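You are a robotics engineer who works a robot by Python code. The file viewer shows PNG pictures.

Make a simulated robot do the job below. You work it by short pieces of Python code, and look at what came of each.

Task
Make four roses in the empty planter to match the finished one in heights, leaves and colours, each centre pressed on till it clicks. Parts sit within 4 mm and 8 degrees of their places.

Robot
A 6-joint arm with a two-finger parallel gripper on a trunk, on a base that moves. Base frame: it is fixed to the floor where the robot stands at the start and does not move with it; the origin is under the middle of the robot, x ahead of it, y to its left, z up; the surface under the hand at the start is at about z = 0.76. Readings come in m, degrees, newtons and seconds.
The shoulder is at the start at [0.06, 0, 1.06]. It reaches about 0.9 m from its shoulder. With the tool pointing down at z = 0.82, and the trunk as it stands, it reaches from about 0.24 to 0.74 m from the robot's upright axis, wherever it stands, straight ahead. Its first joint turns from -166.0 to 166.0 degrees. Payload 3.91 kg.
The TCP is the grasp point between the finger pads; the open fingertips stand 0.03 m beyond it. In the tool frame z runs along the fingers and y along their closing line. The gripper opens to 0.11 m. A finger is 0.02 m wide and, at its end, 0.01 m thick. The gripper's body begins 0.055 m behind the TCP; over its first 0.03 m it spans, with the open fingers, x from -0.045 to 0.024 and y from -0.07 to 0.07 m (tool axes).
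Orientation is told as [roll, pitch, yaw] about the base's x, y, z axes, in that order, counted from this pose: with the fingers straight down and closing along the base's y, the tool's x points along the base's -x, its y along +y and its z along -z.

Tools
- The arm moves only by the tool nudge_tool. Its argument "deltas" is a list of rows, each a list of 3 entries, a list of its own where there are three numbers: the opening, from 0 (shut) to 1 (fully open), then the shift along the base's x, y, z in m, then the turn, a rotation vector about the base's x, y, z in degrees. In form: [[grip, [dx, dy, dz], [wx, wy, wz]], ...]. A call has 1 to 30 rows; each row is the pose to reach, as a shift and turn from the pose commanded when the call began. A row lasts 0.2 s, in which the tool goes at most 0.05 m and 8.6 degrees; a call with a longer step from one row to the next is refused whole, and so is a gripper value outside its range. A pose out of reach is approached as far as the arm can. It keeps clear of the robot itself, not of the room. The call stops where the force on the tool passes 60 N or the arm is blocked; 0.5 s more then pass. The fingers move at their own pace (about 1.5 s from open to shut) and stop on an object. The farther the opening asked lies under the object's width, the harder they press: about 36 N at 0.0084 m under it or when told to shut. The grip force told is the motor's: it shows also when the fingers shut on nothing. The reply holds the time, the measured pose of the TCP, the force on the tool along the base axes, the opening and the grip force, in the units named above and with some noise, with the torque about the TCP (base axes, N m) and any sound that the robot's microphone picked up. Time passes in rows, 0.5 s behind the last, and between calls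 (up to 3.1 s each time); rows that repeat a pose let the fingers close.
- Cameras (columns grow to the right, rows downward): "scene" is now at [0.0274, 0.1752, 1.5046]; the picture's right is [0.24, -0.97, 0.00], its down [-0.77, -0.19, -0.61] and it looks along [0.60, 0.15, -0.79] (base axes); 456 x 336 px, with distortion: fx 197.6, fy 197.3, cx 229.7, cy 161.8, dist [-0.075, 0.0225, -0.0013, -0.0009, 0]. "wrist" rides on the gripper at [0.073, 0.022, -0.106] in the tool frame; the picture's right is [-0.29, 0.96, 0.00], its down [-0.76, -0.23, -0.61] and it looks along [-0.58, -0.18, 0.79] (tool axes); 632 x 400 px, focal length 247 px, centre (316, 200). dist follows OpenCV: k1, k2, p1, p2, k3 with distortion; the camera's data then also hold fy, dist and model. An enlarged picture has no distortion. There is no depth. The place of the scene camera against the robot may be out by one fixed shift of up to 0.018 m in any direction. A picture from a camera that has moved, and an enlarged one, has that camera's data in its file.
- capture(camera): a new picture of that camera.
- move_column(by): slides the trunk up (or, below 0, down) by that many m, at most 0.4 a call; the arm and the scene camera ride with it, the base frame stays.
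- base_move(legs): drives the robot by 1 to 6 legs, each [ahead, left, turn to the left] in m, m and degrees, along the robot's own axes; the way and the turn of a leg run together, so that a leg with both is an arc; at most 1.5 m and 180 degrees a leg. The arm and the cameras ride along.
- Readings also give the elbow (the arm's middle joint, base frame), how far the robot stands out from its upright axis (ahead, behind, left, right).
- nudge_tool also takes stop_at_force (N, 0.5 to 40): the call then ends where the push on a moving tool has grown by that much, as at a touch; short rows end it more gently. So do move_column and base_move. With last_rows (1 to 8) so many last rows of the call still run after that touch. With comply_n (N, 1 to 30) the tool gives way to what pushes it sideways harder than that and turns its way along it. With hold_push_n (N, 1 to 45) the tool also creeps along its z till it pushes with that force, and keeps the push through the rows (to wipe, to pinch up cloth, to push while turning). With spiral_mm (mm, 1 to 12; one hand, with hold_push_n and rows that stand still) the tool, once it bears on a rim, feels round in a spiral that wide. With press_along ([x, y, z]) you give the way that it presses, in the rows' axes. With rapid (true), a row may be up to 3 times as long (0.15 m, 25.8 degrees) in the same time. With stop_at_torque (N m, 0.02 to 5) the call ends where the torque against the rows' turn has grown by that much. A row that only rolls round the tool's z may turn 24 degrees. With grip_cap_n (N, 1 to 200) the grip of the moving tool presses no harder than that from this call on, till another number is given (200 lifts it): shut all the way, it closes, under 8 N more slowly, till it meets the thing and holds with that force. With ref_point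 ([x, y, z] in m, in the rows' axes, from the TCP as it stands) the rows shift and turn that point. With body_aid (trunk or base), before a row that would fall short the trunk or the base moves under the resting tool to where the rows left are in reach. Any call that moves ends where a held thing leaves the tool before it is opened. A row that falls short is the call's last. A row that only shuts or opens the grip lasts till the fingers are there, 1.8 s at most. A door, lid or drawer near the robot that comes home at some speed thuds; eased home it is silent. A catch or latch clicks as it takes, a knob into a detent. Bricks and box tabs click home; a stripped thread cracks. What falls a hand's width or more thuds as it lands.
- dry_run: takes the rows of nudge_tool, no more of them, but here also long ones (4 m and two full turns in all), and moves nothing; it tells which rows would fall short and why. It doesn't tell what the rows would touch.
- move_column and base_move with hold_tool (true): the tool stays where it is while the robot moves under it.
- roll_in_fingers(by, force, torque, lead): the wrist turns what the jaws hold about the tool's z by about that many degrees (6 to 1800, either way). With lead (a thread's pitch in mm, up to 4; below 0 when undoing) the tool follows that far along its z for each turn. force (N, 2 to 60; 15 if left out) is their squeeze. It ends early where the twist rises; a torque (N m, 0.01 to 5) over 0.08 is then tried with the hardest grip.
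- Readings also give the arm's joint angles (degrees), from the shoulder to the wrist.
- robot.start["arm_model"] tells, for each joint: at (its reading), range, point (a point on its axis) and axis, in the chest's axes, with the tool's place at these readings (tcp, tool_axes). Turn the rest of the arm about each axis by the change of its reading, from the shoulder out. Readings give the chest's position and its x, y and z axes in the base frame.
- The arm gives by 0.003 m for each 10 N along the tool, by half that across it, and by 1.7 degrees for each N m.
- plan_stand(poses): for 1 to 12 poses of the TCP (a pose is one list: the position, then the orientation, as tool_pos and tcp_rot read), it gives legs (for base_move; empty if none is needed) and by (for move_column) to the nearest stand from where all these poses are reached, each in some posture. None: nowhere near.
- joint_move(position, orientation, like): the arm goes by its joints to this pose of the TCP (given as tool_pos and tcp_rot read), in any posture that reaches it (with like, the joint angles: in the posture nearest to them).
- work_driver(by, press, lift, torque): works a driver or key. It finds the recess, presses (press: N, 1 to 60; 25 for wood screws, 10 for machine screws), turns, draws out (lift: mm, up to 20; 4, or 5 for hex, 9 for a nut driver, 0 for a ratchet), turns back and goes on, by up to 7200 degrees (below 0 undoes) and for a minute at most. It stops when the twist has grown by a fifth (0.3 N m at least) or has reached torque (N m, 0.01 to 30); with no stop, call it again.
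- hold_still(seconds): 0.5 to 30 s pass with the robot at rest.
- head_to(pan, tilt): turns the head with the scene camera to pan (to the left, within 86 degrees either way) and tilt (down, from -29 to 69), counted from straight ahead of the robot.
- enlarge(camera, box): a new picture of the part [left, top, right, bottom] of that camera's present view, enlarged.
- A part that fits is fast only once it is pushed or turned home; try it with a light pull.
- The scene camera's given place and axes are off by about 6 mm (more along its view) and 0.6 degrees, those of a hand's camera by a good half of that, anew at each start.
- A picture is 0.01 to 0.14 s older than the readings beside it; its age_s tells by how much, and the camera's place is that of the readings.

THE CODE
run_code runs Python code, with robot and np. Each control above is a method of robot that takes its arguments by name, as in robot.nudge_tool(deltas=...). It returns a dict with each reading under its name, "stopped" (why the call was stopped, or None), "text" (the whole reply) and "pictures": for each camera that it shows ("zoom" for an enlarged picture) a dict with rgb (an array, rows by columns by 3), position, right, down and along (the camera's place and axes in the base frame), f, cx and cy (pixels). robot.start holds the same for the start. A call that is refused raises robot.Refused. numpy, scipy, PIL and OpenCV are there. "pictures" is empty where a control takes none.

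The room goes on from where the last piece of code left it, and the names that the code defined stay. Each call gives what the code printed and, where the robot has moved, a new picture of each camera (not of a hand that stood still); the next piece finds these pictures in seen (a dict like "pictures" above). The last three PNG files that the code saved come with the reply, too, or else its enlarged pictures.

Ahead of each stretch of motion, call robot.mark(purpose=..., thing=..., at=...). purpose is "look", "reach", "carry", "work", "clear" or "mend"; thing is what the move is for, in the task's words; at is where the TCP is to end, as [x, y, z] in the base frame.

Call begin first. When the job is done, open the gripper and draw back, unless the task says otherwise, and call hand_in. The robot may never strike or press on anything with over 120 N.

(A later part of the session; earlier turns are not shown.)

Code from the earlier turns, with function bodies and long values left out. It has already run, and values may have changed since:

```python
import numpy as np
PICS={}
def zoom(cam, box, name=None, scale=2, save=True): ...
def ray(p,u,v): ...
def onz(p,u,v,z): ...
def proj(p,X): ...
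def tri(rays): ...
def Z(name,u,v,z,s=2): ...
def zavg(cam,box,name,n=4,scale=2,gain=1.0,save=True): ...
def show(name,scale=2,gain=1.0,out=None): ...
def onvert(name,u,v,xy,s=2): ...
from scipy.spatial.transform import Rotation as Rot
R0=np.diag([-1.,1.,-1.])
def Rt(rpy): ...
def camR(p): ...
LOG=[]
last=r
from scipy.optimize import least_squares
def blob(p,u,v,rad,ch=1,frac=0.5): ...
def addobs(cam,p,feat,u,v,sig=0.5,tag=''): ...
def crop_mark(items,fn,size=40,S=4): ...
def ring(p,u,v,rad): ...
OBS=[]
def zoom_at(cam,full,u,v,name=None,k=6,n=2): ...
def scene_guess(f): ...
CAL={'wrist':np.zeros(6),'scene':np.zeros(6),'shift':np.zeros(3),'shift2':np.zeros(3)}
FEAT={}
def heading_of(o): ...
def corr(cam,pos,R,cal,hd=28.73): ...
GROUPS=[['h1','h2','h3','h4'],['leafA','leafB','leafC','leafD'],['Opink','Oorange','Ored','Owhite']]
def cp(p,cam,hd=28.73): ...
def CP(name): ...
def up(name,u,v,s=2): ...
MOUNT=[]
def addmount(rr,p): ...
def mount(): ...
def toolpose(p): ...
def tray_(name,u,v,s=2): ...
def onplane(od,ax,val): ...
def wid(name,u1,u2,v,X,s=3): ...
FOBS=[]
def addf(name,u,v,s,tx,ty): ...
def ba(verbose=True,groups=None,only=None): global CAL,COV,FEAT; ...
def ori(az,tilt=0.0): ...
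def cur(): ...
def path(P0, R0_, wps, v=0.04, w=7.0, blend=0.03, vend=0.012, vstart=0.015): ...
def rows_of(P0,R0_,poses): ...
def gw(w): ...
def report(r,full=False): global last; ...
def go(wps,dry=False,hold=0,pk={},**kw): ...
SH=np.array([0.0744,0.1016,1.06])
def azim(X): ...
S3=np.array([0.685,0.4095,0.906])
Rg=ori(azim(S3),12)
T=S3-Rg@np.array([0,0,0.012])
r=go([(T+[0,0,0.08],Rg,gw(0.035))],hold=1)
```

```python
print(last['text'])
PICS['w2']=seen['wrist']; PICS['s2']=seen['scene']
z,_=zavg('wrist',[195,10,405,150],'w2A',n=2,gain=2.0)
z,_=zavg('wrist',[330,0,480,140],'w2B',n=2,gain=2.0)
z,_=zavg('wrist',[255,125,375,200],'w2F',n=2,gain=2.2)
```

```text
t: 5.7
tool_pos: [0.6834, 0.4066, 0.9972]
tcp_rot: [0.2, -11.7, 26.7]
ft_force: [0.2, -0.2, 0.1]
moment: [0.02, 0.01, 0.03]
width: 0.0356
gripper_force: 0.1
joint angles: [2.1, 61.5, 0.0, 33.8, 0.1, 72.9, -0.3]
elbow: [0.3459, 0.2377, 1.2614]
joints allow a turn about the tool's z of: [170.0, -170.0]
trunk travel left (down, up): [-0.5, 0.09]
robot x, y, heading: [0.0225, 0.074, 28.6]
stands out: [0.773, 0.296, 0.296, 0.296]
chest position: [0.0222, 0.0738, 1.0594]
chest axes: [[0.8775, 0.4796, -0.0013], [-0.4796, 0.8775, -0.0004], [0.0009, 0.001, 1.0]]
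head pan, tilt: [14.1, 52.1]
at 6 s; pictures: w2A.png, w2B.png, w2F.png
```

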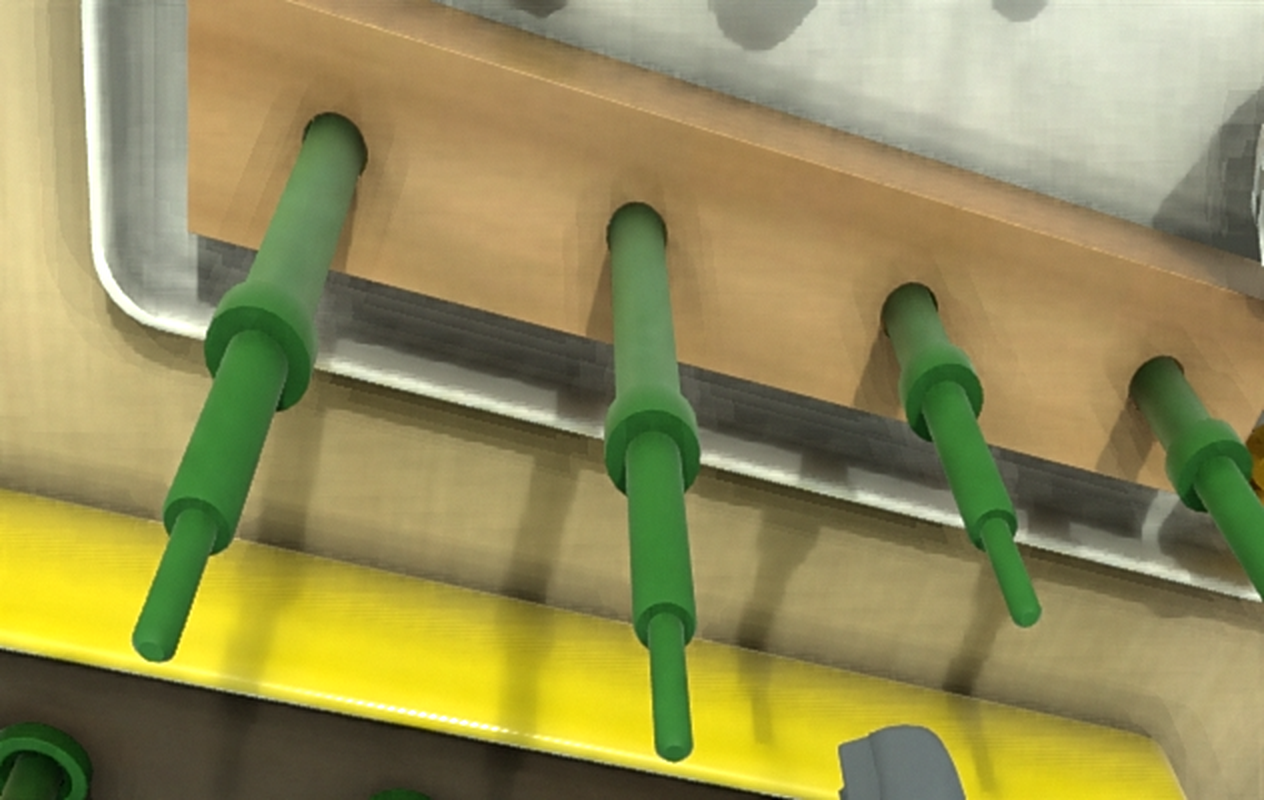

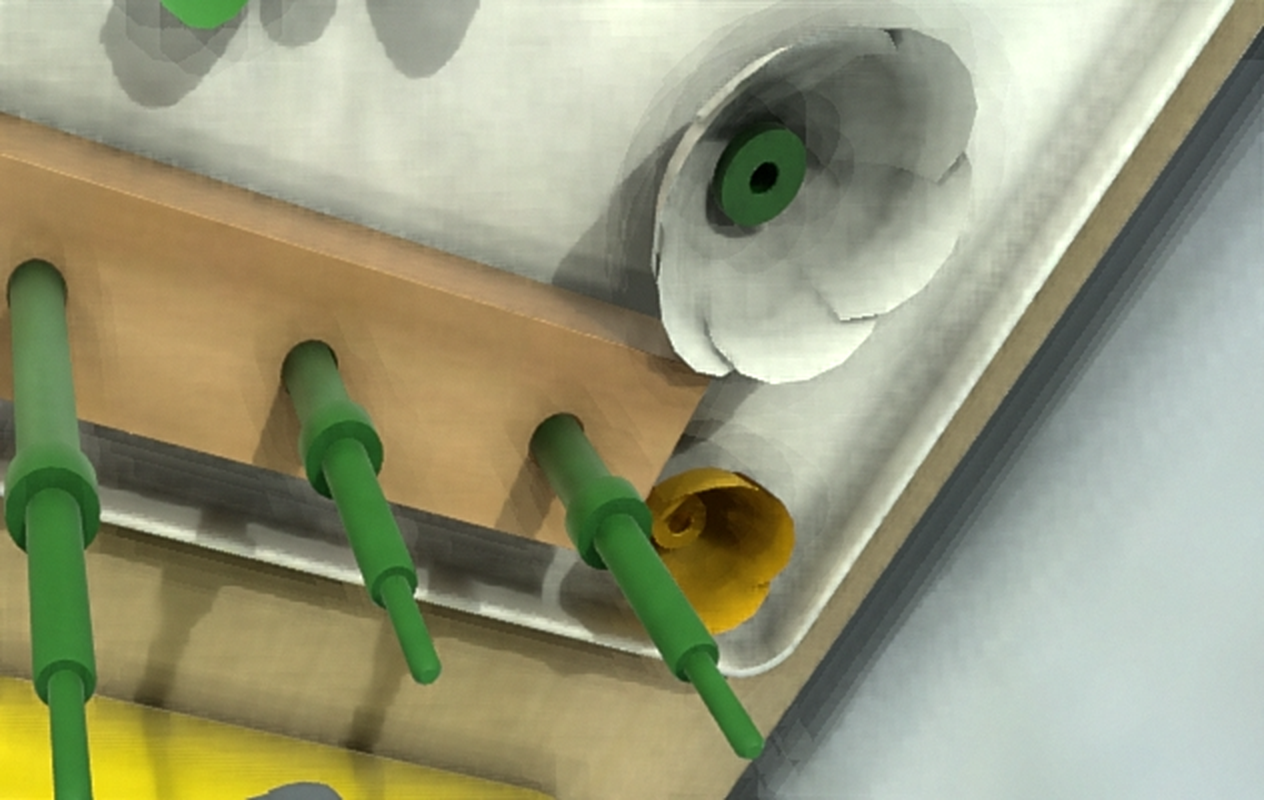

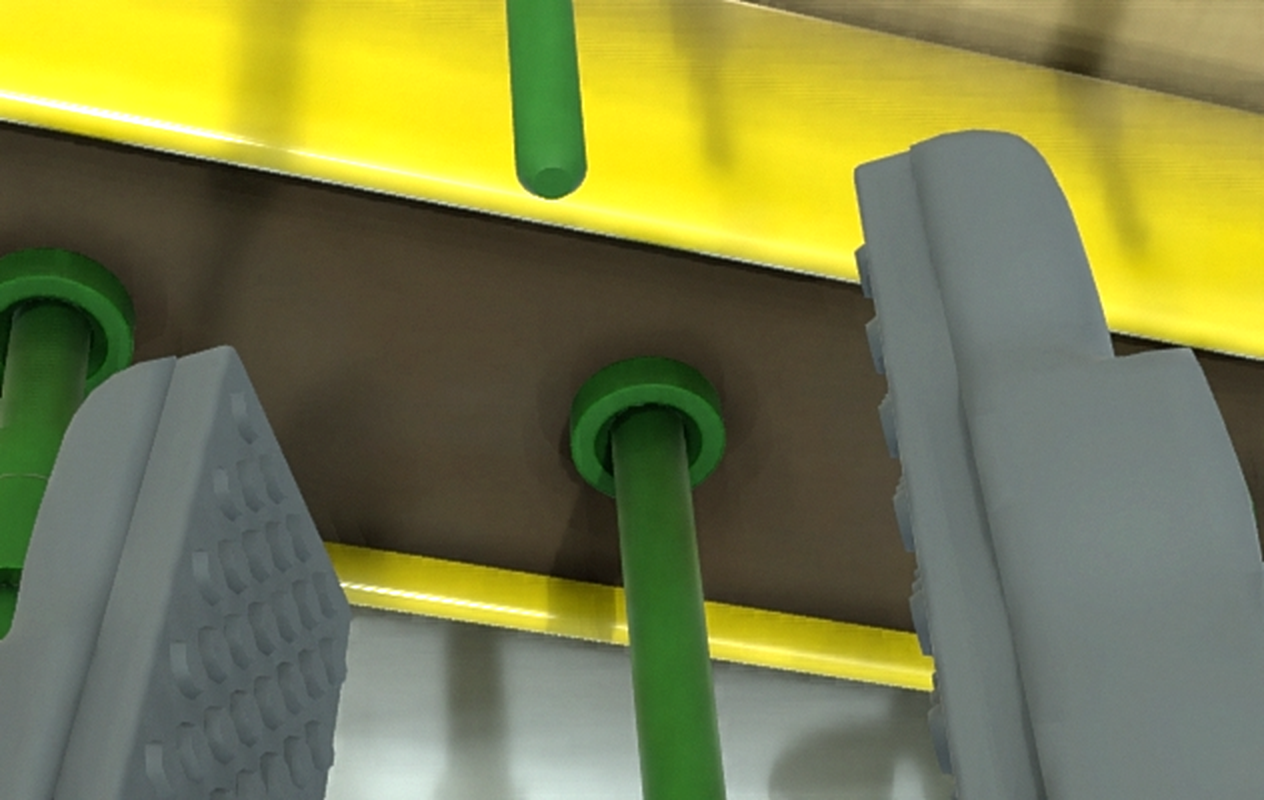

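```python
def ao(name,s,D,sig=0.8):
    cam='scene' if name[0]=='s' else 'wrist'
    for f,(u,v) in D.items():
        addobs(cam,PICS[name],f,(u+.5)/s-.5,(v+.5)/s-.5,sig=sig,tag=name)
        OBS[-1]['hd']=0.0 if name in('s0','sA','sA2','sB','sC','sD','sE','sF','sG','sR') else 28.73
ao('w2A',2,{'s4tip':(155,637),'s3tip':(673,740),'s2tip':(1025,609),'s4sh':(197,527),'s3sh':(665,628),'s2sh':(995,530),'s4col':(257,358),'s3col':(653,453),'s2col':(944,402),'s4hole':(335,145),'s3hole':(637,231),'s2hole':(910,311),'s1hole':(1157,384)},1.0)
ao('w2B',2,{'s1tip':(748,742),'s1sh':(697,664),'s1col':(621,533),'Owhite':(764,177)},1.0)
ao('sR',3,{'s1tip':(446,152),'s2tip':(633,197),'s3tip':(813,90),'s4tip':(1019,137),'s1sh':(459,220),'s2sh':(642,267),'s3sh':(821,165),'s4sh':(1021,214),'s1col':(483,349),'s2col':(660,393),'s3col':(831,301),'s4col':(1024,351),'Owhite':(361,591)},0.8)
ao('sR',3,{'s1hole':(501,451),'s2hole':(673,497),'s3hole':(849,543),'s4hole':(1029,590)},1.0)
ao('wC',2,{'s4tip':(1213,396),'s4hole':(838,147),'s3hole':(984,123),'s2hole':(1135,98)},1.2)
addf('w2F',230,344,2,0.01,-0.0176); addf('w2F',350,608,2,-0.01,-0.0176); addf('w2F',854,165,2,0.01,0.0176)
GROUPS+= [['s1hole','s2hole','s3hole','s4hole'],['s1tip','s2tip'],['s3tip','s4tip'],['s1sh','s2sh'],['s3sh','s4sh'],['s1col','s2col'],['s3col','s4col']]
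ba()
print([np.linalg.norm(FEAT['h%d'%i]-FEAT['h%d'%(i+1)]) for i in (1,2,3)],[np.linalg.norm(FEAT['s%dhole'%i]-FEAT['s%dhole'%(i+1)]) for i in (1,2,3)])
print(mount()[0],[m[0] for m in MOUNT])
```

```text
rms 0.41283260884895234 finger res [-0.   0.1  0.2  0.9 -0.2 -0.  -0.4 -1.5  1.4 -0.3  1.6  0.9 -1.7  0.7] [0.03   0.0098]
wrist t [2.183  1.0505 2.6566] +- [0.246  0.6808 0.9363]  r [-0.25    0.2226  0.3528] +- [0.0728 0.0499 0.0271]
scene t [ 0.9331  0.6298 -0.9104]  r [ 0.0848 -0.1182 -0.1986] shift [-2.2281 -3.2506  0.9201] [-11.5126  -9.695    0.9201]
Oorange [0.554  0.4877 0.7677] [0.92 0.65 1.5 ]
Opink [0.4848 0.3709 0.7677] [0.73 0.52 1.49]
Ored [0.4656 0.5207 0.7677] [0.85 0.73 1.5 ]
Owhite [0.6496 0.5482 0.7678] [0.71 0.66 1.51]
h1 [0.5635 0.2377 0.8124] [0.79 0.43 1.31]
h2 [0.5655 0.1569 0.8124] [0.82 0.39 1.31]
h3 [0.5674 0.0765 0.8124] [0.8  0.37 1.31]
h4 [ 0.5693 -0.0041  0.8124] [0.82 0.41 1.32]
leafA [0.5612 0.5817 0.7737] [0.94 0.74 1.49]
leafB [0.627  0.4535 0.7737] [0.95 0.6  1.48]
leafC [0.6115 0.3855 0.7737] [0.92 0.51 1.48]
leafD [0.4237 0.4006 0.7738] [0.68 0.52 1.49]
s1col [0.6963 0.5196 0.8288] [0.91 0.87 1.85]
s1hole [0.6961 0.5183 0.7891] [0.77 0.61 1.5 ]
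s1sh [0.6969 0.5191 0.8748] [0.95 0.9  1.77]
s1tip [0.6963 0.5187 0.8989] [0.99 0.97 1.74]
s2col [0.6911 0.4634 0.8288] [0.88 0.6  1.85]
s2hole [0.6905 0.4632 0.7891] [0.74 0.5  1.49]
s2sh [0.6913 0.4637 0.8748] [0.91 0.63 1.77]
s2tip [0.691  0.4634 0.8989] [0.95 0.67 1.74]
s3col [0.6851 0.408  0.8795] [0.78 0.38 1.6 ]
s3hole [0.6849 0.4081 0.7891] [0.71 0.43 1.48]
s3sh [0.6861 0.4081 0.9249] [0.89 0.37 1.59]
s3tip [0.686  0.4081 0.9489] [0.76 0.35 1.3 ]
s4col [0.6801 0.353  0.8795] [0.74 0.37 1.6 ]
s4hole [0.6797 0.3533 0.7891] [0.68 0.4  1.48]
s4sh [0.6808 0.3528 0.9249] [0.83 0.38 1.58]
s4tip [0.6805 0.3527 0.9489] [0.69 0.31 1.29]
[np.float64(0.0807991049453744), np.float64(0.08050707572736346), np.float64(0.08062832989694595)] [np.float64(0.055422779766812785), np.float64(0.05533424930810035), np.float64(0.055059705997865284)]
[ 0.0733  0.0226 -0.1047] [array([ 0.0742,  0.0223, -0.1043]), array([ 0.0728,  0.0227, -0.1047]), array([ 0.0729,  0.0227, -0.1051])]
at 6 s; pictures: none, as the robot has not moved
```

```python
S3=np.array([0.6856,0.4081,0.904]); Rg=ori(azim(S3),12)
T=S3-Rg@np.array([0,0,0.012])
r=go([(T,Rg,gw(0.022))],hold=1,pk=dict(v=0.025))
```

```text
t: 7.1 | tool_pos: [0.6821, 0.4066, 0.9145] | tcp_rot: [-0.3, -12.0, 26.4] | ft_force: [0.2, 0.5, 0.1] | moment: [0.0, -0.03, 0.01] | width: 0.0226 | gripper_force: 0.1 | joint angles: [1.9, 65.8, 0.0, 39.7, -0.4, 62.4, 0.4] | joints allow a turn about the tool's z of: [170.0, -170.0]
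  pose [0.6826 0.408  0.916 ] [ -0.25 -12.12  26.49] stopped: None
  err mm [-0.81  1.    0.26] deg [-0.17 -0.22 -0.19]
at 7 s; pictures: scene, wrist
```

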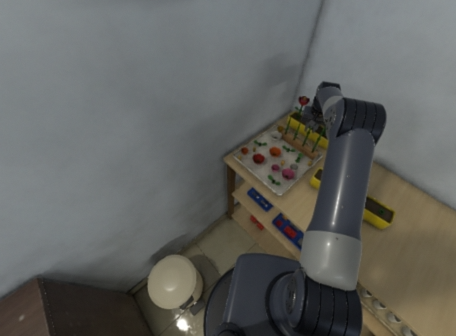

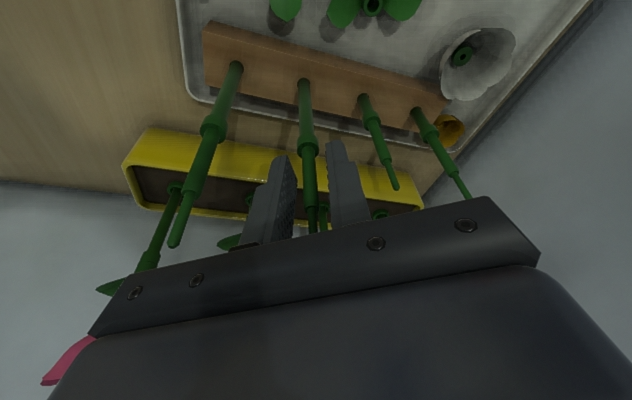

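```python
CMD=[T-np.array([0.92,-1.33,0.1])*1e-3, Rot.from_rotvec(-np.radians([0.04,0.25,0.1])).as_matrix()@Rg]
PICS['w3']=seen['wrist']
z,_=zavg('wrist',[160,50,460,240],'w3A',n=2,gain=2.0)
z,_=zavg('wrist',[330,0,530,130],'w3B',n=2,gain=2.0)
z,_=zavg('wrist',[235,125,385,235],'w3F',n=2,gain=2.4)
```

```text
at 7 s; pictures: w3A.png, w3B.png, w3F.png
```

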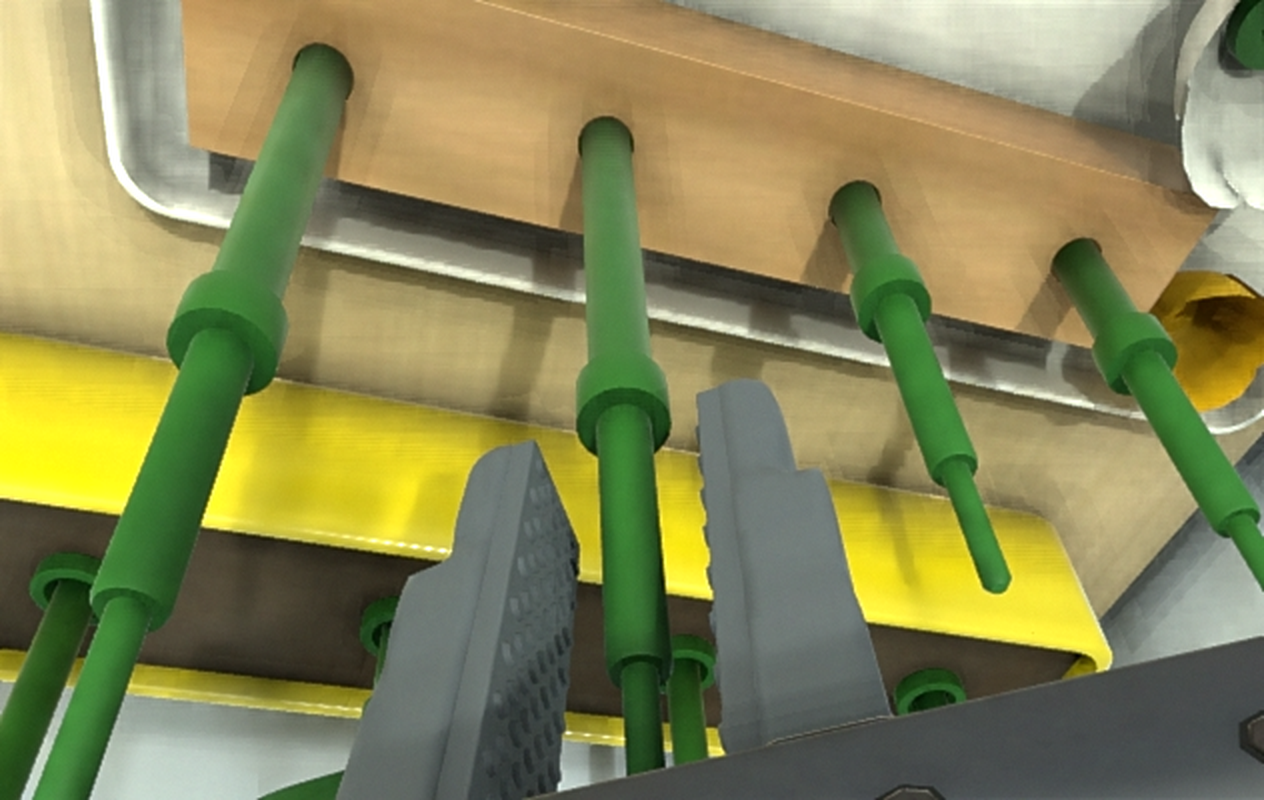

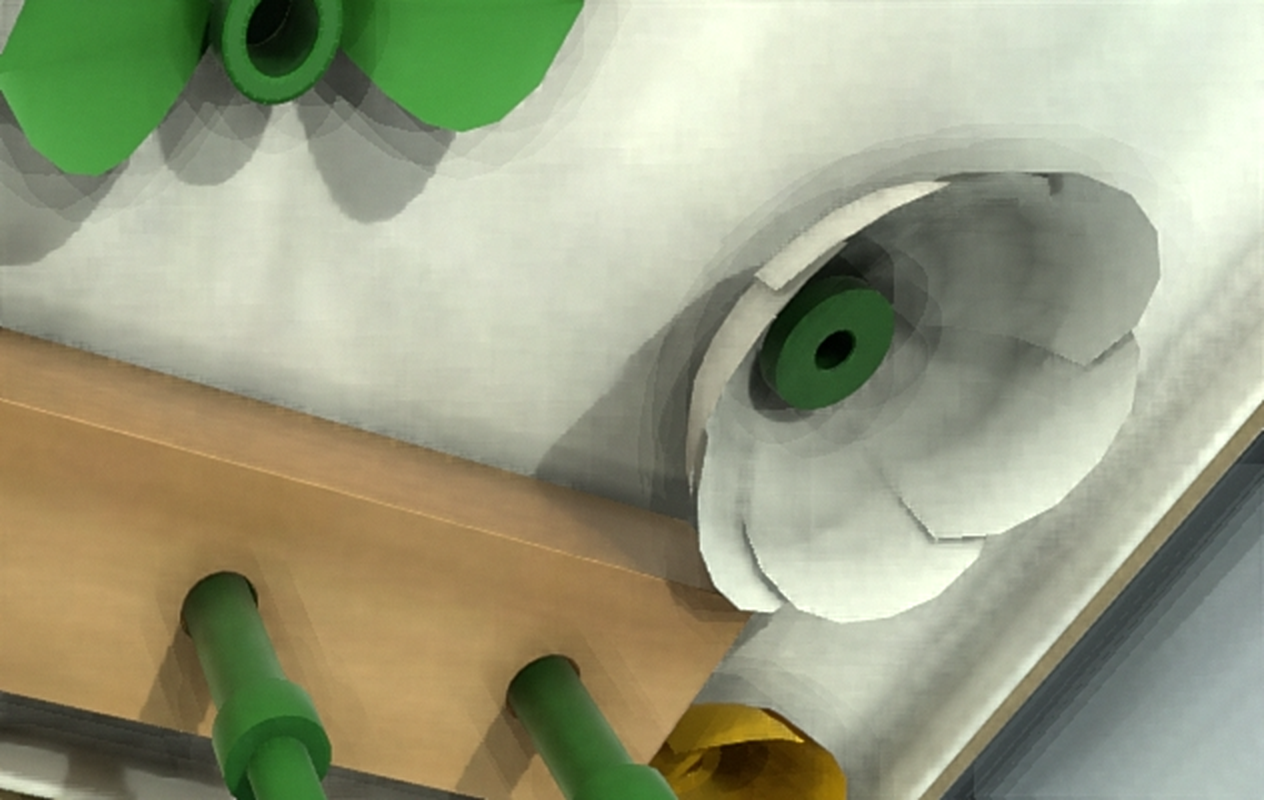

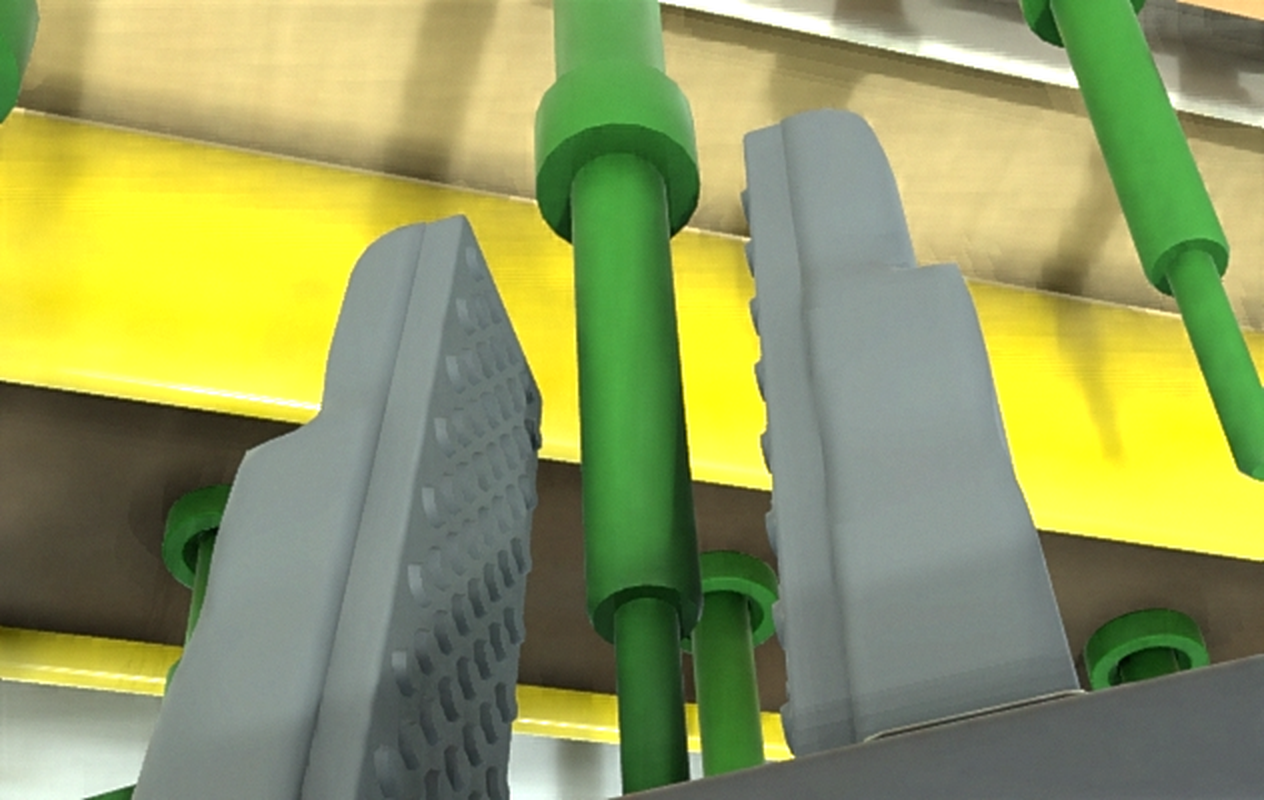

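```python
ao('w3A',2,{'s2tip':(994,577),'s4sh':(129,612),'s2sh':(954,471),'s1sh':(1236,525),'s4col':(223,354),'s2col':(896,311),'s1col':(1144,367),'s4hole':(323,74),'s3hole':(607,142),'s2hole':(855,206),'s1hole':(1077,263)},1.0)
ao('w3B',2,{'Owhite':(834,349),'s2hole':(219,607),'s1hole':(543,689)},1.2)
ao('w3F',2,{'s3col':(618,185),'s3sh':(648,618)},1.5)
# the pads' flat faces lie about 0.6 mm behind their studs
FOBS=[(a,b,c,d+np.sign(d)*0.0006) for a,b,c,d in FOBS]
addf('w3F',463,213,2,0.01,-0.0117); addf('w3F',542,402,2,-0.01,-0.0117); addf('w3F',743,131,2,0.01,0.0117)
ba(only=['h1','h4','s3col','s3sh','s3tip','s3hole','Owhite'])
print([np.linalg.norm(FEAT['h%d'%i]-FEAT['h%d'%(i+1)]) for i in (1,2,3)],[np.linalg.norm(FEAT['s%dhole'%i]-FEAT['s%dhole'%(i+1)]) for i in (1,2,3)])
P,R=cur()
for f in ['s3hole','s3col','s3sh','s3tip']: print(f,R.T@(FEAT[f]-P)*1e3)
```

```text
rms 0.797703062856754 finger res [-0.1 -0.   0.   0.8  0.1 -0.2 -0.2 -1.8  0.7 -0.2  0.9  0.9 -0.5  0.3  0.9 -0.2  0.9  0.2 -0.4  0.6] [0.0303 0.0098]
wrist t [1.2021 0.6554 1.5611] +- [0.1921 0.6652 0.9128]  r [-0.2502  0.3874  0.3903] +- [0.0543 0.0415 0.0267]
scene t [ 1.2294  0.9982 -1.0808]  r [ 0.1467 -0.1366 -0.1556] shift [-3.1121 -4.3585  0.6668] [-10.9914  -8.2027   0.6668]
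Owhite [0.6476 0.5473 0.7708] [0.64 0.67 1.46]
h1 [0.562 0.238 0.814] [0.72 0.37 1.3 ]
h4 [ 0.5678 -0.0033  0.8138] [0.74 0.38 1.3 ]
s3col [0.6838 0.408  0.8805] [0.68 0.36 1.31]
s3hole [0.683  0.4082 0.7916] [0.66 0.41 1.37]
s3sh [0.6845 0.4081 0.9265] [0.62 0.37 1.14]
s3tip [0.6837 0.4071 0.9511] [0.68 0.32 1.22]
  res w2A s2tip [ 2.1 -0.1]
  res w2A s4sh [ 2.1 -0. ]
  res w2A s3sh [3.1 0.3]
  res w2A s4col [2.2 0.1]
  res w2A s3col [2.1 0.1]
  res w3A s2col [-2.   0.4]
  res w3F s3sh [-2.4 -0.4]
[np.float64(0.08067977396360562), np.float64(0.08029404563845666), np.float64(0.08038326076635874)] [np.float64(0.055171027328026256), np.float64(0.05507698316356945), np.float64(0.0547700971268734)]
s3hole [ 25.6915   0.5292 121.7047]
s3col [ 6.3899 -0.3225 34.9905]
s3sh [-3.9128 -0.8041 -9.9114]
s3tip [ -8.0333  -1.4398 -34.1348]
at 7 s; pictures: none, as the robot has not moved
```

```python
for n in ['w2','w2A','w2F','w3','w3A','w3F']: print(n,PICS[n]['position'],PICS[n]['along'],PICS[n]['right'],PICS[n]['age_s'])
for L in LOG: print(L[1],L[2][:,2])
print([ (m[0]*1e3).round(2) for m in MOUNT]); t_,R_=mount(); print([np.degrees(Rot.from_matrix(m[1]@R_.T).as_rotvec()).round(2) for m in MOUNT])
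def view_of(o):
    t=o['tag']
    if o['cam']=='wrist': return 'w0' if t in('wA','wB','wC') else 'w'+''.join(c for c in t[1:].split('_')[0] if c.isdigit())
    return 's0' if o.get('hd',28.73)==0 else 's'+''.join(c for c in t[1:].split('_')[0] if c.isdigit())
VIEW={}
def ba(verbose=True,only=None,sp=0.0004,sr=0.04):
    global CAL,FEAT,COV,VIEW
    feats=sorted({o['feat'] for o in OBS}); views=sorted({view_of(o) for o in OBS})
    x0=[CAL['wrist'],CAL['scene'],CAL['shift'],CAL['shift2']]
    for f in feats:
        if f not in FEAT:
            o=[o for o in OBS if o['feat']==f][0]; d=o['R']@np.array([o['x'],o['y'],1]); FEAT[f]=o['pos']+d*(0.8-o['pos'][2])/d[2]
        x0.append(FEAT[f])
    nv=18+3*len(feats)
    x0=np.concatenate(x0+[VIEW.get(v,np.zeros(6)) for v in views]+[[0.03,0.01]]); idx={f:18+3*i for i,f in enumerate(feats)}
    mt,mR=mount()
    W=np.array([o['cam']=='wrist' for o in OBS]); POS=np.array([o['pos'] for o in OBS]); RS=np.array([o['R'] for o in OBS])
    HD=np.radians([o.get('hd',28.73) for o in OBS]); XY=np.array([[o['x'],o['y']] for o in OBS]); SG=np.array([o['sig'] for o in OBS])
    I=np.array([idx[o['feat']] for o in OBS]); VI=np.array([views.index(view_of(o)) for o in OBS]); F=np.array(FOBS)
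    GA=[(idx[a]+2,idx[b]+2) for g in GROUPS for gg in [[f for f in g if f in idx]] for a,b in zip(gg[:-1],gg[1:])]; GA=np.array(GA)
    def res(x):
        Rw=Rot.from_rotvec(x[3:6]).as_matrix(); Rs=Rot.from_rotvec(x[9:12]).as_matrix()
        V=x[nv:-2].reshape(-1,6); RV=Rot.from_rotvec(V[:,3:]).as_matrix()
        c,s=np.cos(HD),np.sin(HD)
        Pw=POS+RS@x[:3]; Ps=POS+RS@x[6:9]+np.stack([c*x[12]-s*x[13],s*x[12]+c*x[13],0*c+x[14]],1)+x[15:18]
        P=np.where(W[:,None],Pw,Ps)+V[VI,:3]; RR=RV[VI]@np.where(W[:,None,None],RS@Rw,RS@Rs)
        X=np.stack([x[I],x[I+1],x[I+2]],1); q=np.einsum('nji,nj->ni',RR,X-P)
        r=[((q[:,:2]/q[:,2:]-XY)/SG[:,None]).ravel()]
        q=(np.stack([np.sign(F[:,2])*x[-1],F[:,3],0*F[:,3]+x[-2]],1)-mt-mR@x[:3])@(mR@Rw)
        r+=[((q[:,:2]/q[:,2:]-F[:,:2])/0.002).ravel(),[(x[-2]-0.03)/0.001,(x[-1]-0.01)/0.001]]
        r+=[x[:3]/0.003,x[3:6]/np.radians(0.35),x[6:9]/0.006,x[9:12]/np.radians(0.6),x[12:15]/0.01,x[15:18]/0.01,(V[:,:3]/sp).ravel(),(V[:,3:]/np.radians(sr)).ravel(),(x[GA[:,0]]-x[GA[:,1]])/0.0002]
        return np.concatenate(r)
    s=least_squares(res,x0,x_scale=0.001,loss='soft_l1',f_scale=3.0)
    x=s.x; CAL={'wrist':x[:6],'scene':x[6:12],'shift':x[12:15],'shift2':x[15:18]}
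    COV=np.linalg.inv(s.jac.T@s.jac); sd=np.sqrt(np.diag(COV))
    for f in feats: FEAT[f]=x[idx[f]:idx[f]+3]
    VIEW={v:x[nv+6*i:nv+6*i+6] for i,v in enumerate(views)}
    ra=res(x); rr=ra[:2*len(OBS)].reshape(-1,2)
    if verbose:
        print('rms',np.sqrt((rr**2).mean()).round(2),'finger rms',np.sqrt((ra[2*len(OBS):2*len(OBS)+2*len(FOBS)]**2).mean()).round(2),x[-2:])
        print('wrist t',(x[:3]*1e3).round(2),'+-',(sd[:3]*1e3).round(2),' r',np.degrees(x[3:6]).round(3),'+-',np.degrees(sd[3:6]).round(3))
        for v in views[-8:]: print(' view',v,(VIEW[v][:3]*1e3).round(2),np.degrees(VIEW[v][3:]).round(3))
        for f in feats:
            if only is None or f in only: print(f,FEAT[f],np.round(sd[idx[f]:idx[f]+3]*1e3,2))
        for o,q in zip(OBS,rr):
            if np.abs(q).max()>2.5: print('  res',o['tag'],o['feat'],np.round(q,1))
ba(only=['h1','h4','s3col','s3sh','s3tip','s3hole','Owhite'])
print([np.linalg.norm(FEAT['h%d'%i]-FEAT['h%d'%(i+1)]) for i in (1,2,3)],[np.linalg.norm(FEAT['s%dhole'%i]-FEAT['s%dhole'%(i+1)]) for i in (1,2,3)])
for f in ['s3hole','s3col','s3sh','s3tip']: print(f,R.T@(FEAT[f]-VIEW['w3'][:3]-P)*1e3)
```

```text
w2 [0.5905 0.3849 1.0854] [ 0.7312  0.1746 -0.6594] [-0.1796  0.9819  0.0608] 0.049
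w2A [0.5905 0.3849 1.0854] [ 0.7312  0.1746 -0.6594] [-0.1796  0.9819  0.0608] 0.049
w2F [0.5905 0.3849 1.0854] [ 0.7312  0.1746 -0.6594] [-0.1796  0.9819  0.0608] 0.049
w3 [0.5886 0.3872 1.0033] [ 0.7382  0.1676 -0.6534] [-0.1734  0.9832  0.0562] 0.033
w3A [0.5886 0.3872 1.0033] [ 0.7382  0.1676 -0.6534] [-0.1734  0.9832  0.0562] 0.033
w3F [0.5886 0.3872 1.0033] [ 0.7382  0.1676 -0.6534] [-0.1734  0.9832  0.0562] 0.033
[0.5905 0.3849 1.0854] [ 0.7312  0.1746 -0.6594]
[0.5886 0.3872 1.0033] [ 0.7382  0.1676 -0.6534]
[array([  74.16,   22.31, -104.26]), array([  72.8 ,   22.72, -104.71]), array([  72.93,   22.72, -105.1 ]), array([  71.89,   23.64, -106.19])]
[array([ 0.15, -0.01,  0.21]), array([-0.13,  0.18, -0.02]), array([ 0.04, -0.05, -0.1 ]), array([-0.06, -0.12, -0.09])]
rms 0.34 finger rms 0.88 [0.0299 0.0098]
wrist t [1.54 0.68 1.27] +- [0.23 0.68 0.83]  r [-0.333  0.32   0.296] +- [0.101 0.074 0.07 ]
 view s0 [ 0.01 -0.03 -0.05] [ 0.003  0.001 -0.005]
 view s1 [-0.03  0.01  0.05] [-0.002 -0.003  0.006]
 view w0 [0.14 0.17 0.2 ] [ 0.016 -0.006  0.016]
 view w1 [-0.08 -0.19  0.01] [-0.006  0.003 -0.026]
 view w2 [-0.22  0.52 -0.1 ] [0.011 0.009 0.006]
 view w3 [ 0.17 -0.48 -0.12] [-0.01  -0.01  -0.007]
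Owhite [0.6478 0.547  0.771 ] [0.75 0.84 1.59]
h1 [0.5618 0.2374 0.8154] [0.77 0.48 1.42]
h4 [ 0.5679 -0.0034  0.8154] [0.9  0.59 1.44]
s3col [0.6834 0.4079 0.8813] [0.75 0.42 1.37]
s3hole [0.6831 0.4081 0.7918] [0.74 0.49 1.46]
s3sh [0.684  0.408  0.9272] [0.72 0.4  1.2 ]
s3tip [0.6838 0.4078 0.951 ] [0.76 0.44 1.24]
[np.float64(0.08046578226081998), np.float64(0.08017164807049998), np.float64(0.08026668013667415)] [np.float64(0.055107922930635614), np.float64(0.05482006799449248), np.float64(0.054794110338087954)]
s3hole [ 25.4307   0.918  121.4515]
s3col [ 6.4668  0.2095 34.014 ]
s3sh [ -3.706   -0.1888 -10.8123]
s3tip [ -8.394   -0.3866 -34.0823]
at 7 s; pictures: none, as the robot has not moved
```

```python
def go(wps,dry=False,hold=0,pk={},pre=[],**kw):
    global CMD
    P0,Rc=CMD; poses=[(P0,Rc,g) for g in pre]+(path(P0,Rc,wps,**pk) if wps else []); poses+= [poses[-1]]*hold
    rows=rows_of(P0,Rc,poses)
    if dry:
        print(len(rows),'rows;',robot.dry_run(deltas=rows)['text']); return poses
    r=robot.nudge_tool(deltas=rows,**kw); P,R=report(r)
    print('  err mm',((P-poses[-1][0])*1e3).round(2),'deg',np.degrees(Rot.from_matrix(R@poses[-1][1].T).as_rotvec()).round(2),len(rows),'rows')
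    CMD=[np.array(poses[-1][0]),poses[-1][1]] if not r['stopped'] else [P,R]
    return r
r=go([],pre=[0.0],grip_cap_n=25)
PICS['w4']=r['pictures']['wrist']
z,_=zavg('wrist',[235,60,385,235],'w4F',n=2,gain=2.4)
```

```text
t: 8.2 | tool_pos: [0.6819, 0.407, 0.9149] | tcp_rot: [-0.3, -12.2, 26.5] | ft_force: [-0.4, 0.3, 0.0] | mean force: [0.16, 0.19, -0.11] | moment: [0.01, 0.04, -0.02] | width: 0.0069 | gripper_force: 27.7 | joint angles: [1.9, 65.7, 0.0, 39.8, -0.4, 62.2, 0.4] | joints allow a turn about the tool's z of: [170.0, -170.0]
  pose [0.6822 0.408  0.9162] [ -0.24 -12.23  26.48] stopped: None
  err mm [-0.23 -0.28  0.52] deg [-0.07 -0.06 -0.1 ] 1 rows
Traceback (most recent call last):
  File "code24", line 13, in <module>
    PICS['w4']=r['pictures']['wrist']
               ~~~~~~~~~~~~~^^^^^^^^^
KeyError: 'wrist'
at 8 s; pictures: scene, wrist
```

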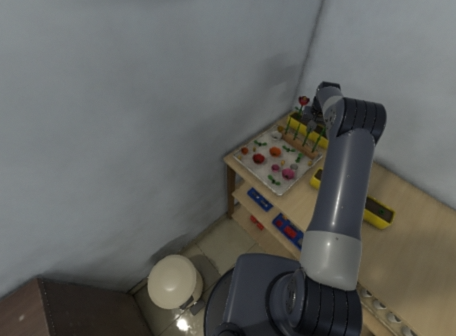

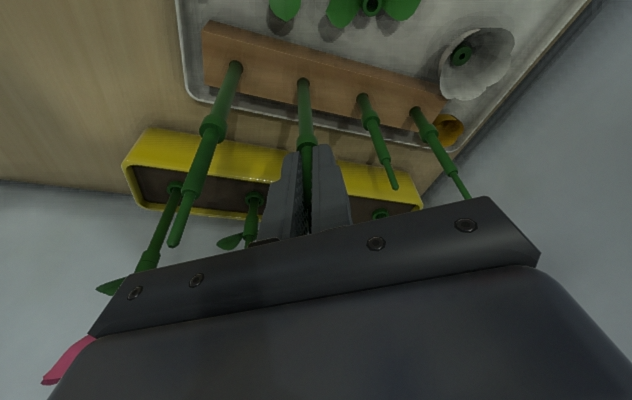

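```python
def Rz(a): return Rot.from_euler('z',a,degrees=True).as_matrix()
P0,Rc=CMD
Bw=np.array([0.6831,0.4081,0.764]); Bt=Rc.T@(Bw-P0); print(Bt)
H=FEAT['h4']; R1=Rz(azim(H)-azim(Bw))@Rc
def at(W,R,b): return np.array(W)-R@b
Rm=Rz(-4)@Rc
Tend=at(H+[0,0,0.014],R1,Bt)
robot.mark(purpose='carry', thing='tall stem', at=[float(a) for a in at(H-[0,0,0.03],R1,Bt)])
wps=[(P0+[0,0,0.075],Rc,0),(at([0.61,0.37,0.865],Rm,Bt),Rm,0),(at(H+[0,0.01,0.05],R1,Bt),R1,0),(Tend,R1,0)]
go(wps,dry=True)
r=go(wps,hold=2)
```

```text
[ 0.0316 -0.0001  0.1483]
17 rows; every row is in reach
t: 12.9 | tool_pos: [0.5678, -0.0046, 0.9794] | tcp_rot: [-0.3, -11.8, -12.3] | ft_force: [0.3, -0.5, 0.8] | mean force: [0.11, -0.05, -0.62] | moment: [-0.01, 0.0, 0.02] | width: 0.0069 | gripper_force: 28.2 | joint angles: [40.6, 35.4, 0.0, 84.6, -0.5, 48.1, 0.6] | joints allow a turn about the tool's z of: [170.0, -170.0]
  pose [ 0.5672 -0.0046  0.9784] [ -0.31 -11.81 -12.38] stopped: None
  err mm [-0.32 -1.74 -2.6 ] deg [-0.07  0.42 -0.24] 19 rows
at 13 s; pictures: scene, wrist
```

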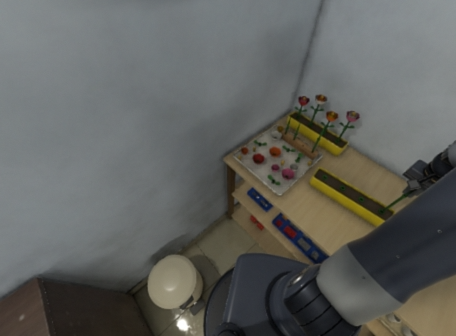

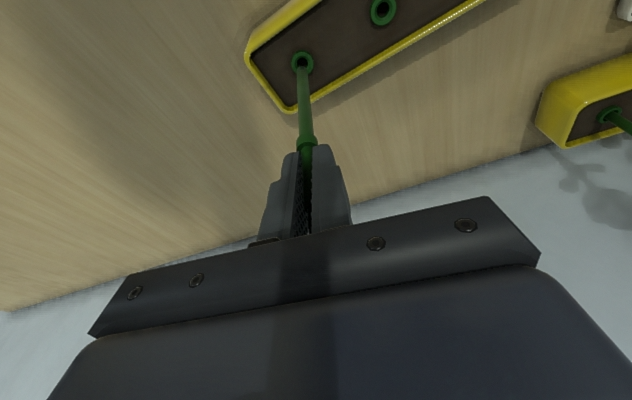

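```python
PICS['w5']=seen['wrist']; PICS['s5']=seen['scene']
z=zoom_at('wrist',PICS['w5'],303,72,'w5A'); show('w5A',2,2.0)
z=zoom_at('wrist',PICS['w5'],383,20,'w5B')
z=zoom_at('wrist',PICS['w5'],306,140,'w5C'); show('w5C',2,2.0)
z=zoom_at('scene',PICS['s5'],395,203,'s5A'); show('s5A',3,2.0)
```

```text
at 13 s; pictures: w5A.png, w5C.png, s5A.png
```

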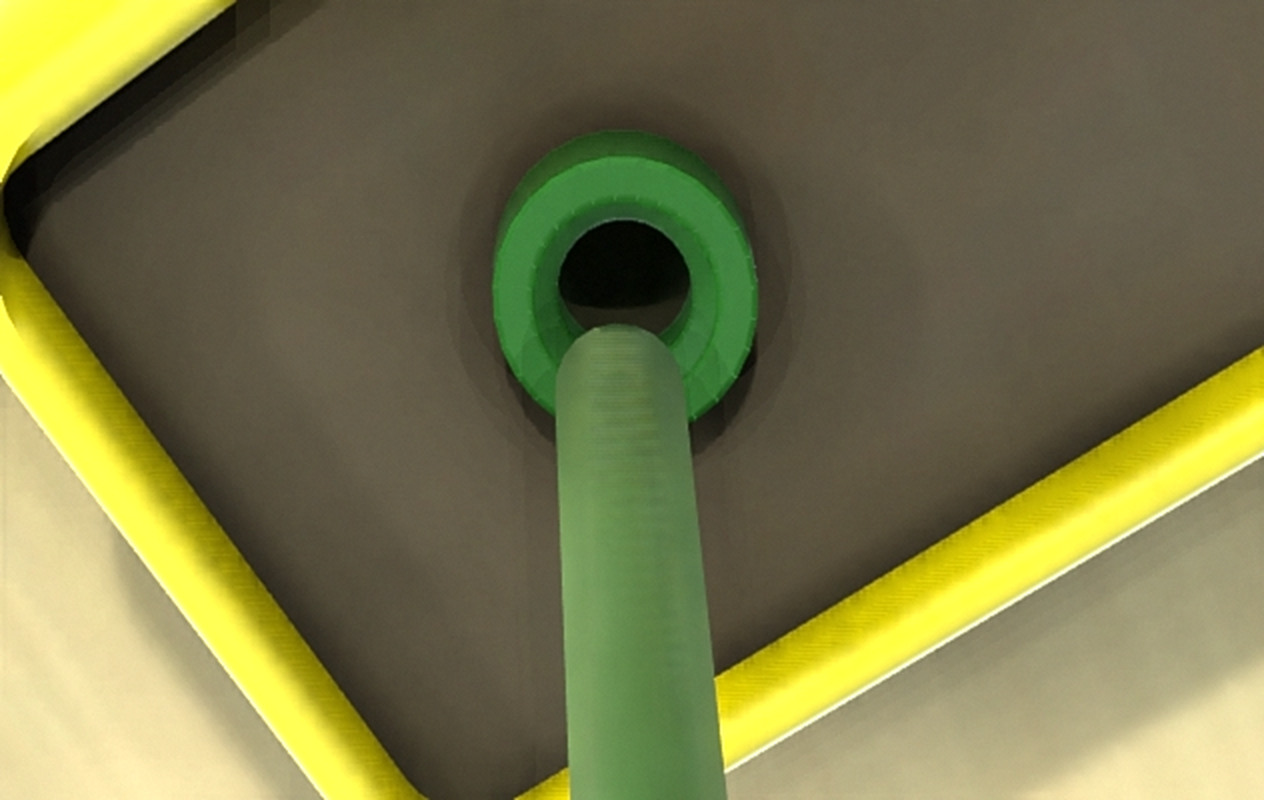

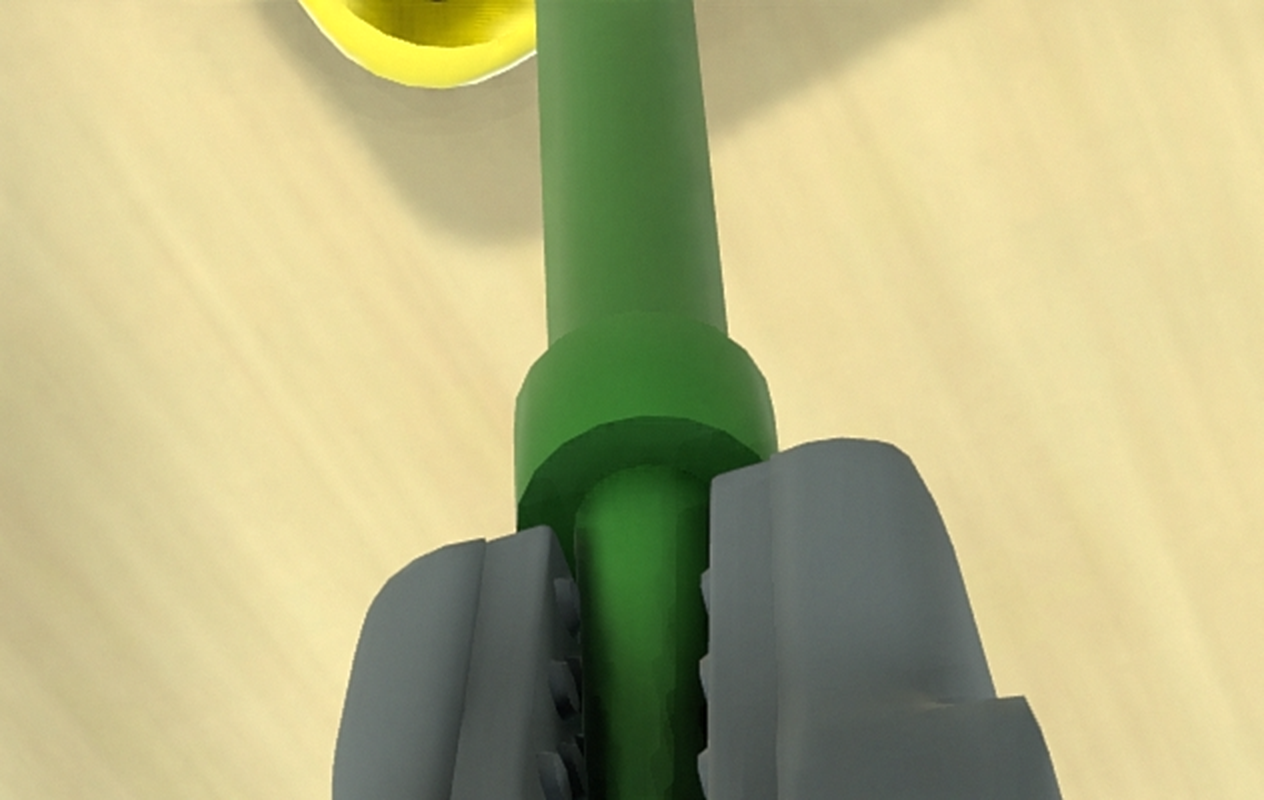

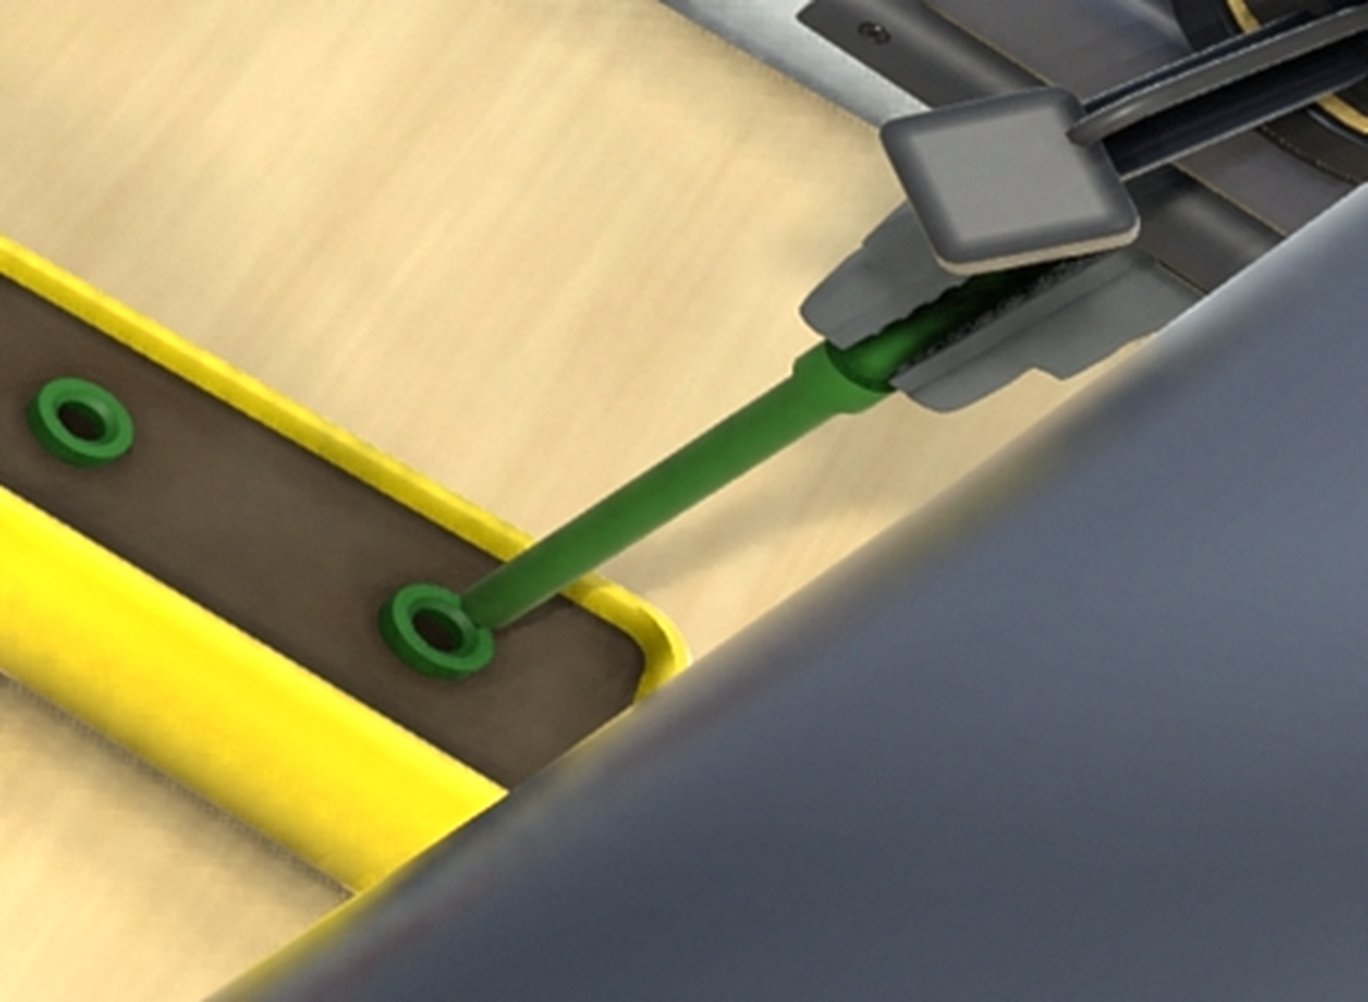

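```python
items=[]
def sock_obs(name,cam,f,rad=0.0095):
    p=CP(name); X=FEAT[f]; u,v=proj(p,X)[0]; sc=p['f']/np.dot(X-p['position'],p['along'])
    b=ring(PICS[name],u,v,rad*1.1*sc); items.append((PICS[name],b[0],b[1],b[2],name+f)); addobs(cam,PICS[name],f,b[0],b[1],sig=0.6,tag=name); OBS[-1]['hd']=28.73
    print(name,f,'pred',u,v,'got',b, 'radius',b[2]/sc)
sock_obs('w5B','wrist','h3'); sock_obs('s5A','scene','h3')
ao('w5A',2,{'h4':(624,295)},1.0); ao('s5A',3,{'h4':(444,624)},0.8)
crop_mark(items,'chk.png',size=220,S=2)
ba(only=['h1','h2','h3','h4','s4tip','s4hole'])
def CP(name): 
    cam='scene' if name[0]=='s' else 'wrist'
    hd=0.0 if name in('s0','sA','sA2','sB','sC','sD','sE','sF','sG','sR') else 28.73
    q=cp(PICS[name],cam,hd); v=VIEW.get(view_of(dict(tag=name,cam=cam,hd=hd)))
    if v is not None:
        q['position']=q['position']+v[:3]; Rv=Rot.from_rotvec(v[3:]).as_matrix()
        for k in ('right','down','along'): q[k]=Rv@q[k]
    return q
print('foot',tri([up('w5A',620,388),up('s5A',484,606,3)]))
print('hole',tri([up('w5A',624,295),up('s5A',444,624,3)]))
print('collar',tri([up('w5C',648,522),up('s5A',862,352,3)]))
P,R=cur(); print('pred foot',P+R@Bt)
```

```text
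w5B h3 pred 323.5875640301872 71.17852526121646 got (np.float64(316.7762090465443), np.float64(68.4007288566654), np.float64(77.30658381946807)) radius 0.010862664471776768
s5A h3 pred 28.042162076636373 138.71900562386358 got (np.float64(27.970068606210667), np.float64(139.03256215825854), np.float64(13.886544131774388)) radius 0.010062727946645882
rms 0.44 finger rms 0.96 [0.0301 0.0098]
wrist t [1.24 0.71 1.52] +- [0.22 0.67 0.81]  r [-0.249  0.342  0.375] +- [0.092 0.07  0.06 ]
 view s0 [ 0.01 -0.03 -0.09] [ 0.     0.008 -0.002]
 view s1 [-0.03  0.02  0.09] [ 0.001 -0.006  0.008]
 view s5 [ 0.01 -0.    0.01] [ 0.003 -0.002 -0.004]
 view w0 [-0.06  0.03 -0.03] [0.007 0.017 0.006]
 view w1 [-0.12 -0.15  0.08] [ 0.007  0.002 -0.042]
 view w2 [-0.18  0.44 -0.15] [0.008 0.007 0.003]
 view w3 [ 0.09 -0.5  -0.21] [-0.01  -0.008 -0.008]
 view w5 [0.3  0.19 0.3 ] [ 0.001 -0.017  0.024]
h1 [0.5615 0.2374 0.8146] [0.67 0.44 1.35]
h2 [0.5634 0.1569 0.8145] [0.69 0.4  1.35]
h3 [0.5656 0.0766 0.8145] [0.64 0.37 1.35]
h4 [ 0.5667 -0.0034  0.8146] [0.67 0.45 1.37]
s4hole [0.678  0.3534 0.7913] [0.69 0.44 1.42]
s4tip [0.6786 0.3526 0.9504] [0.66 0.37 1.2 ]
foot (array([ 0.5683, -0.0051,  0.8262]), [7.163389742169301e-05, 7.163389742164008e-05])
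hole (array([ 0.5657, -0.0028,  0.8169]), [0.00010629691968691887, 0.00010629691968689469])
collar (array([ 0.565 , -0.0027,  0.9484]), [0.0004597213305925415, 0.0004597213305926458])
pred foot [ 0.5665 -0.0053  0.8268]
at 13 s; pictures: chk.png
```

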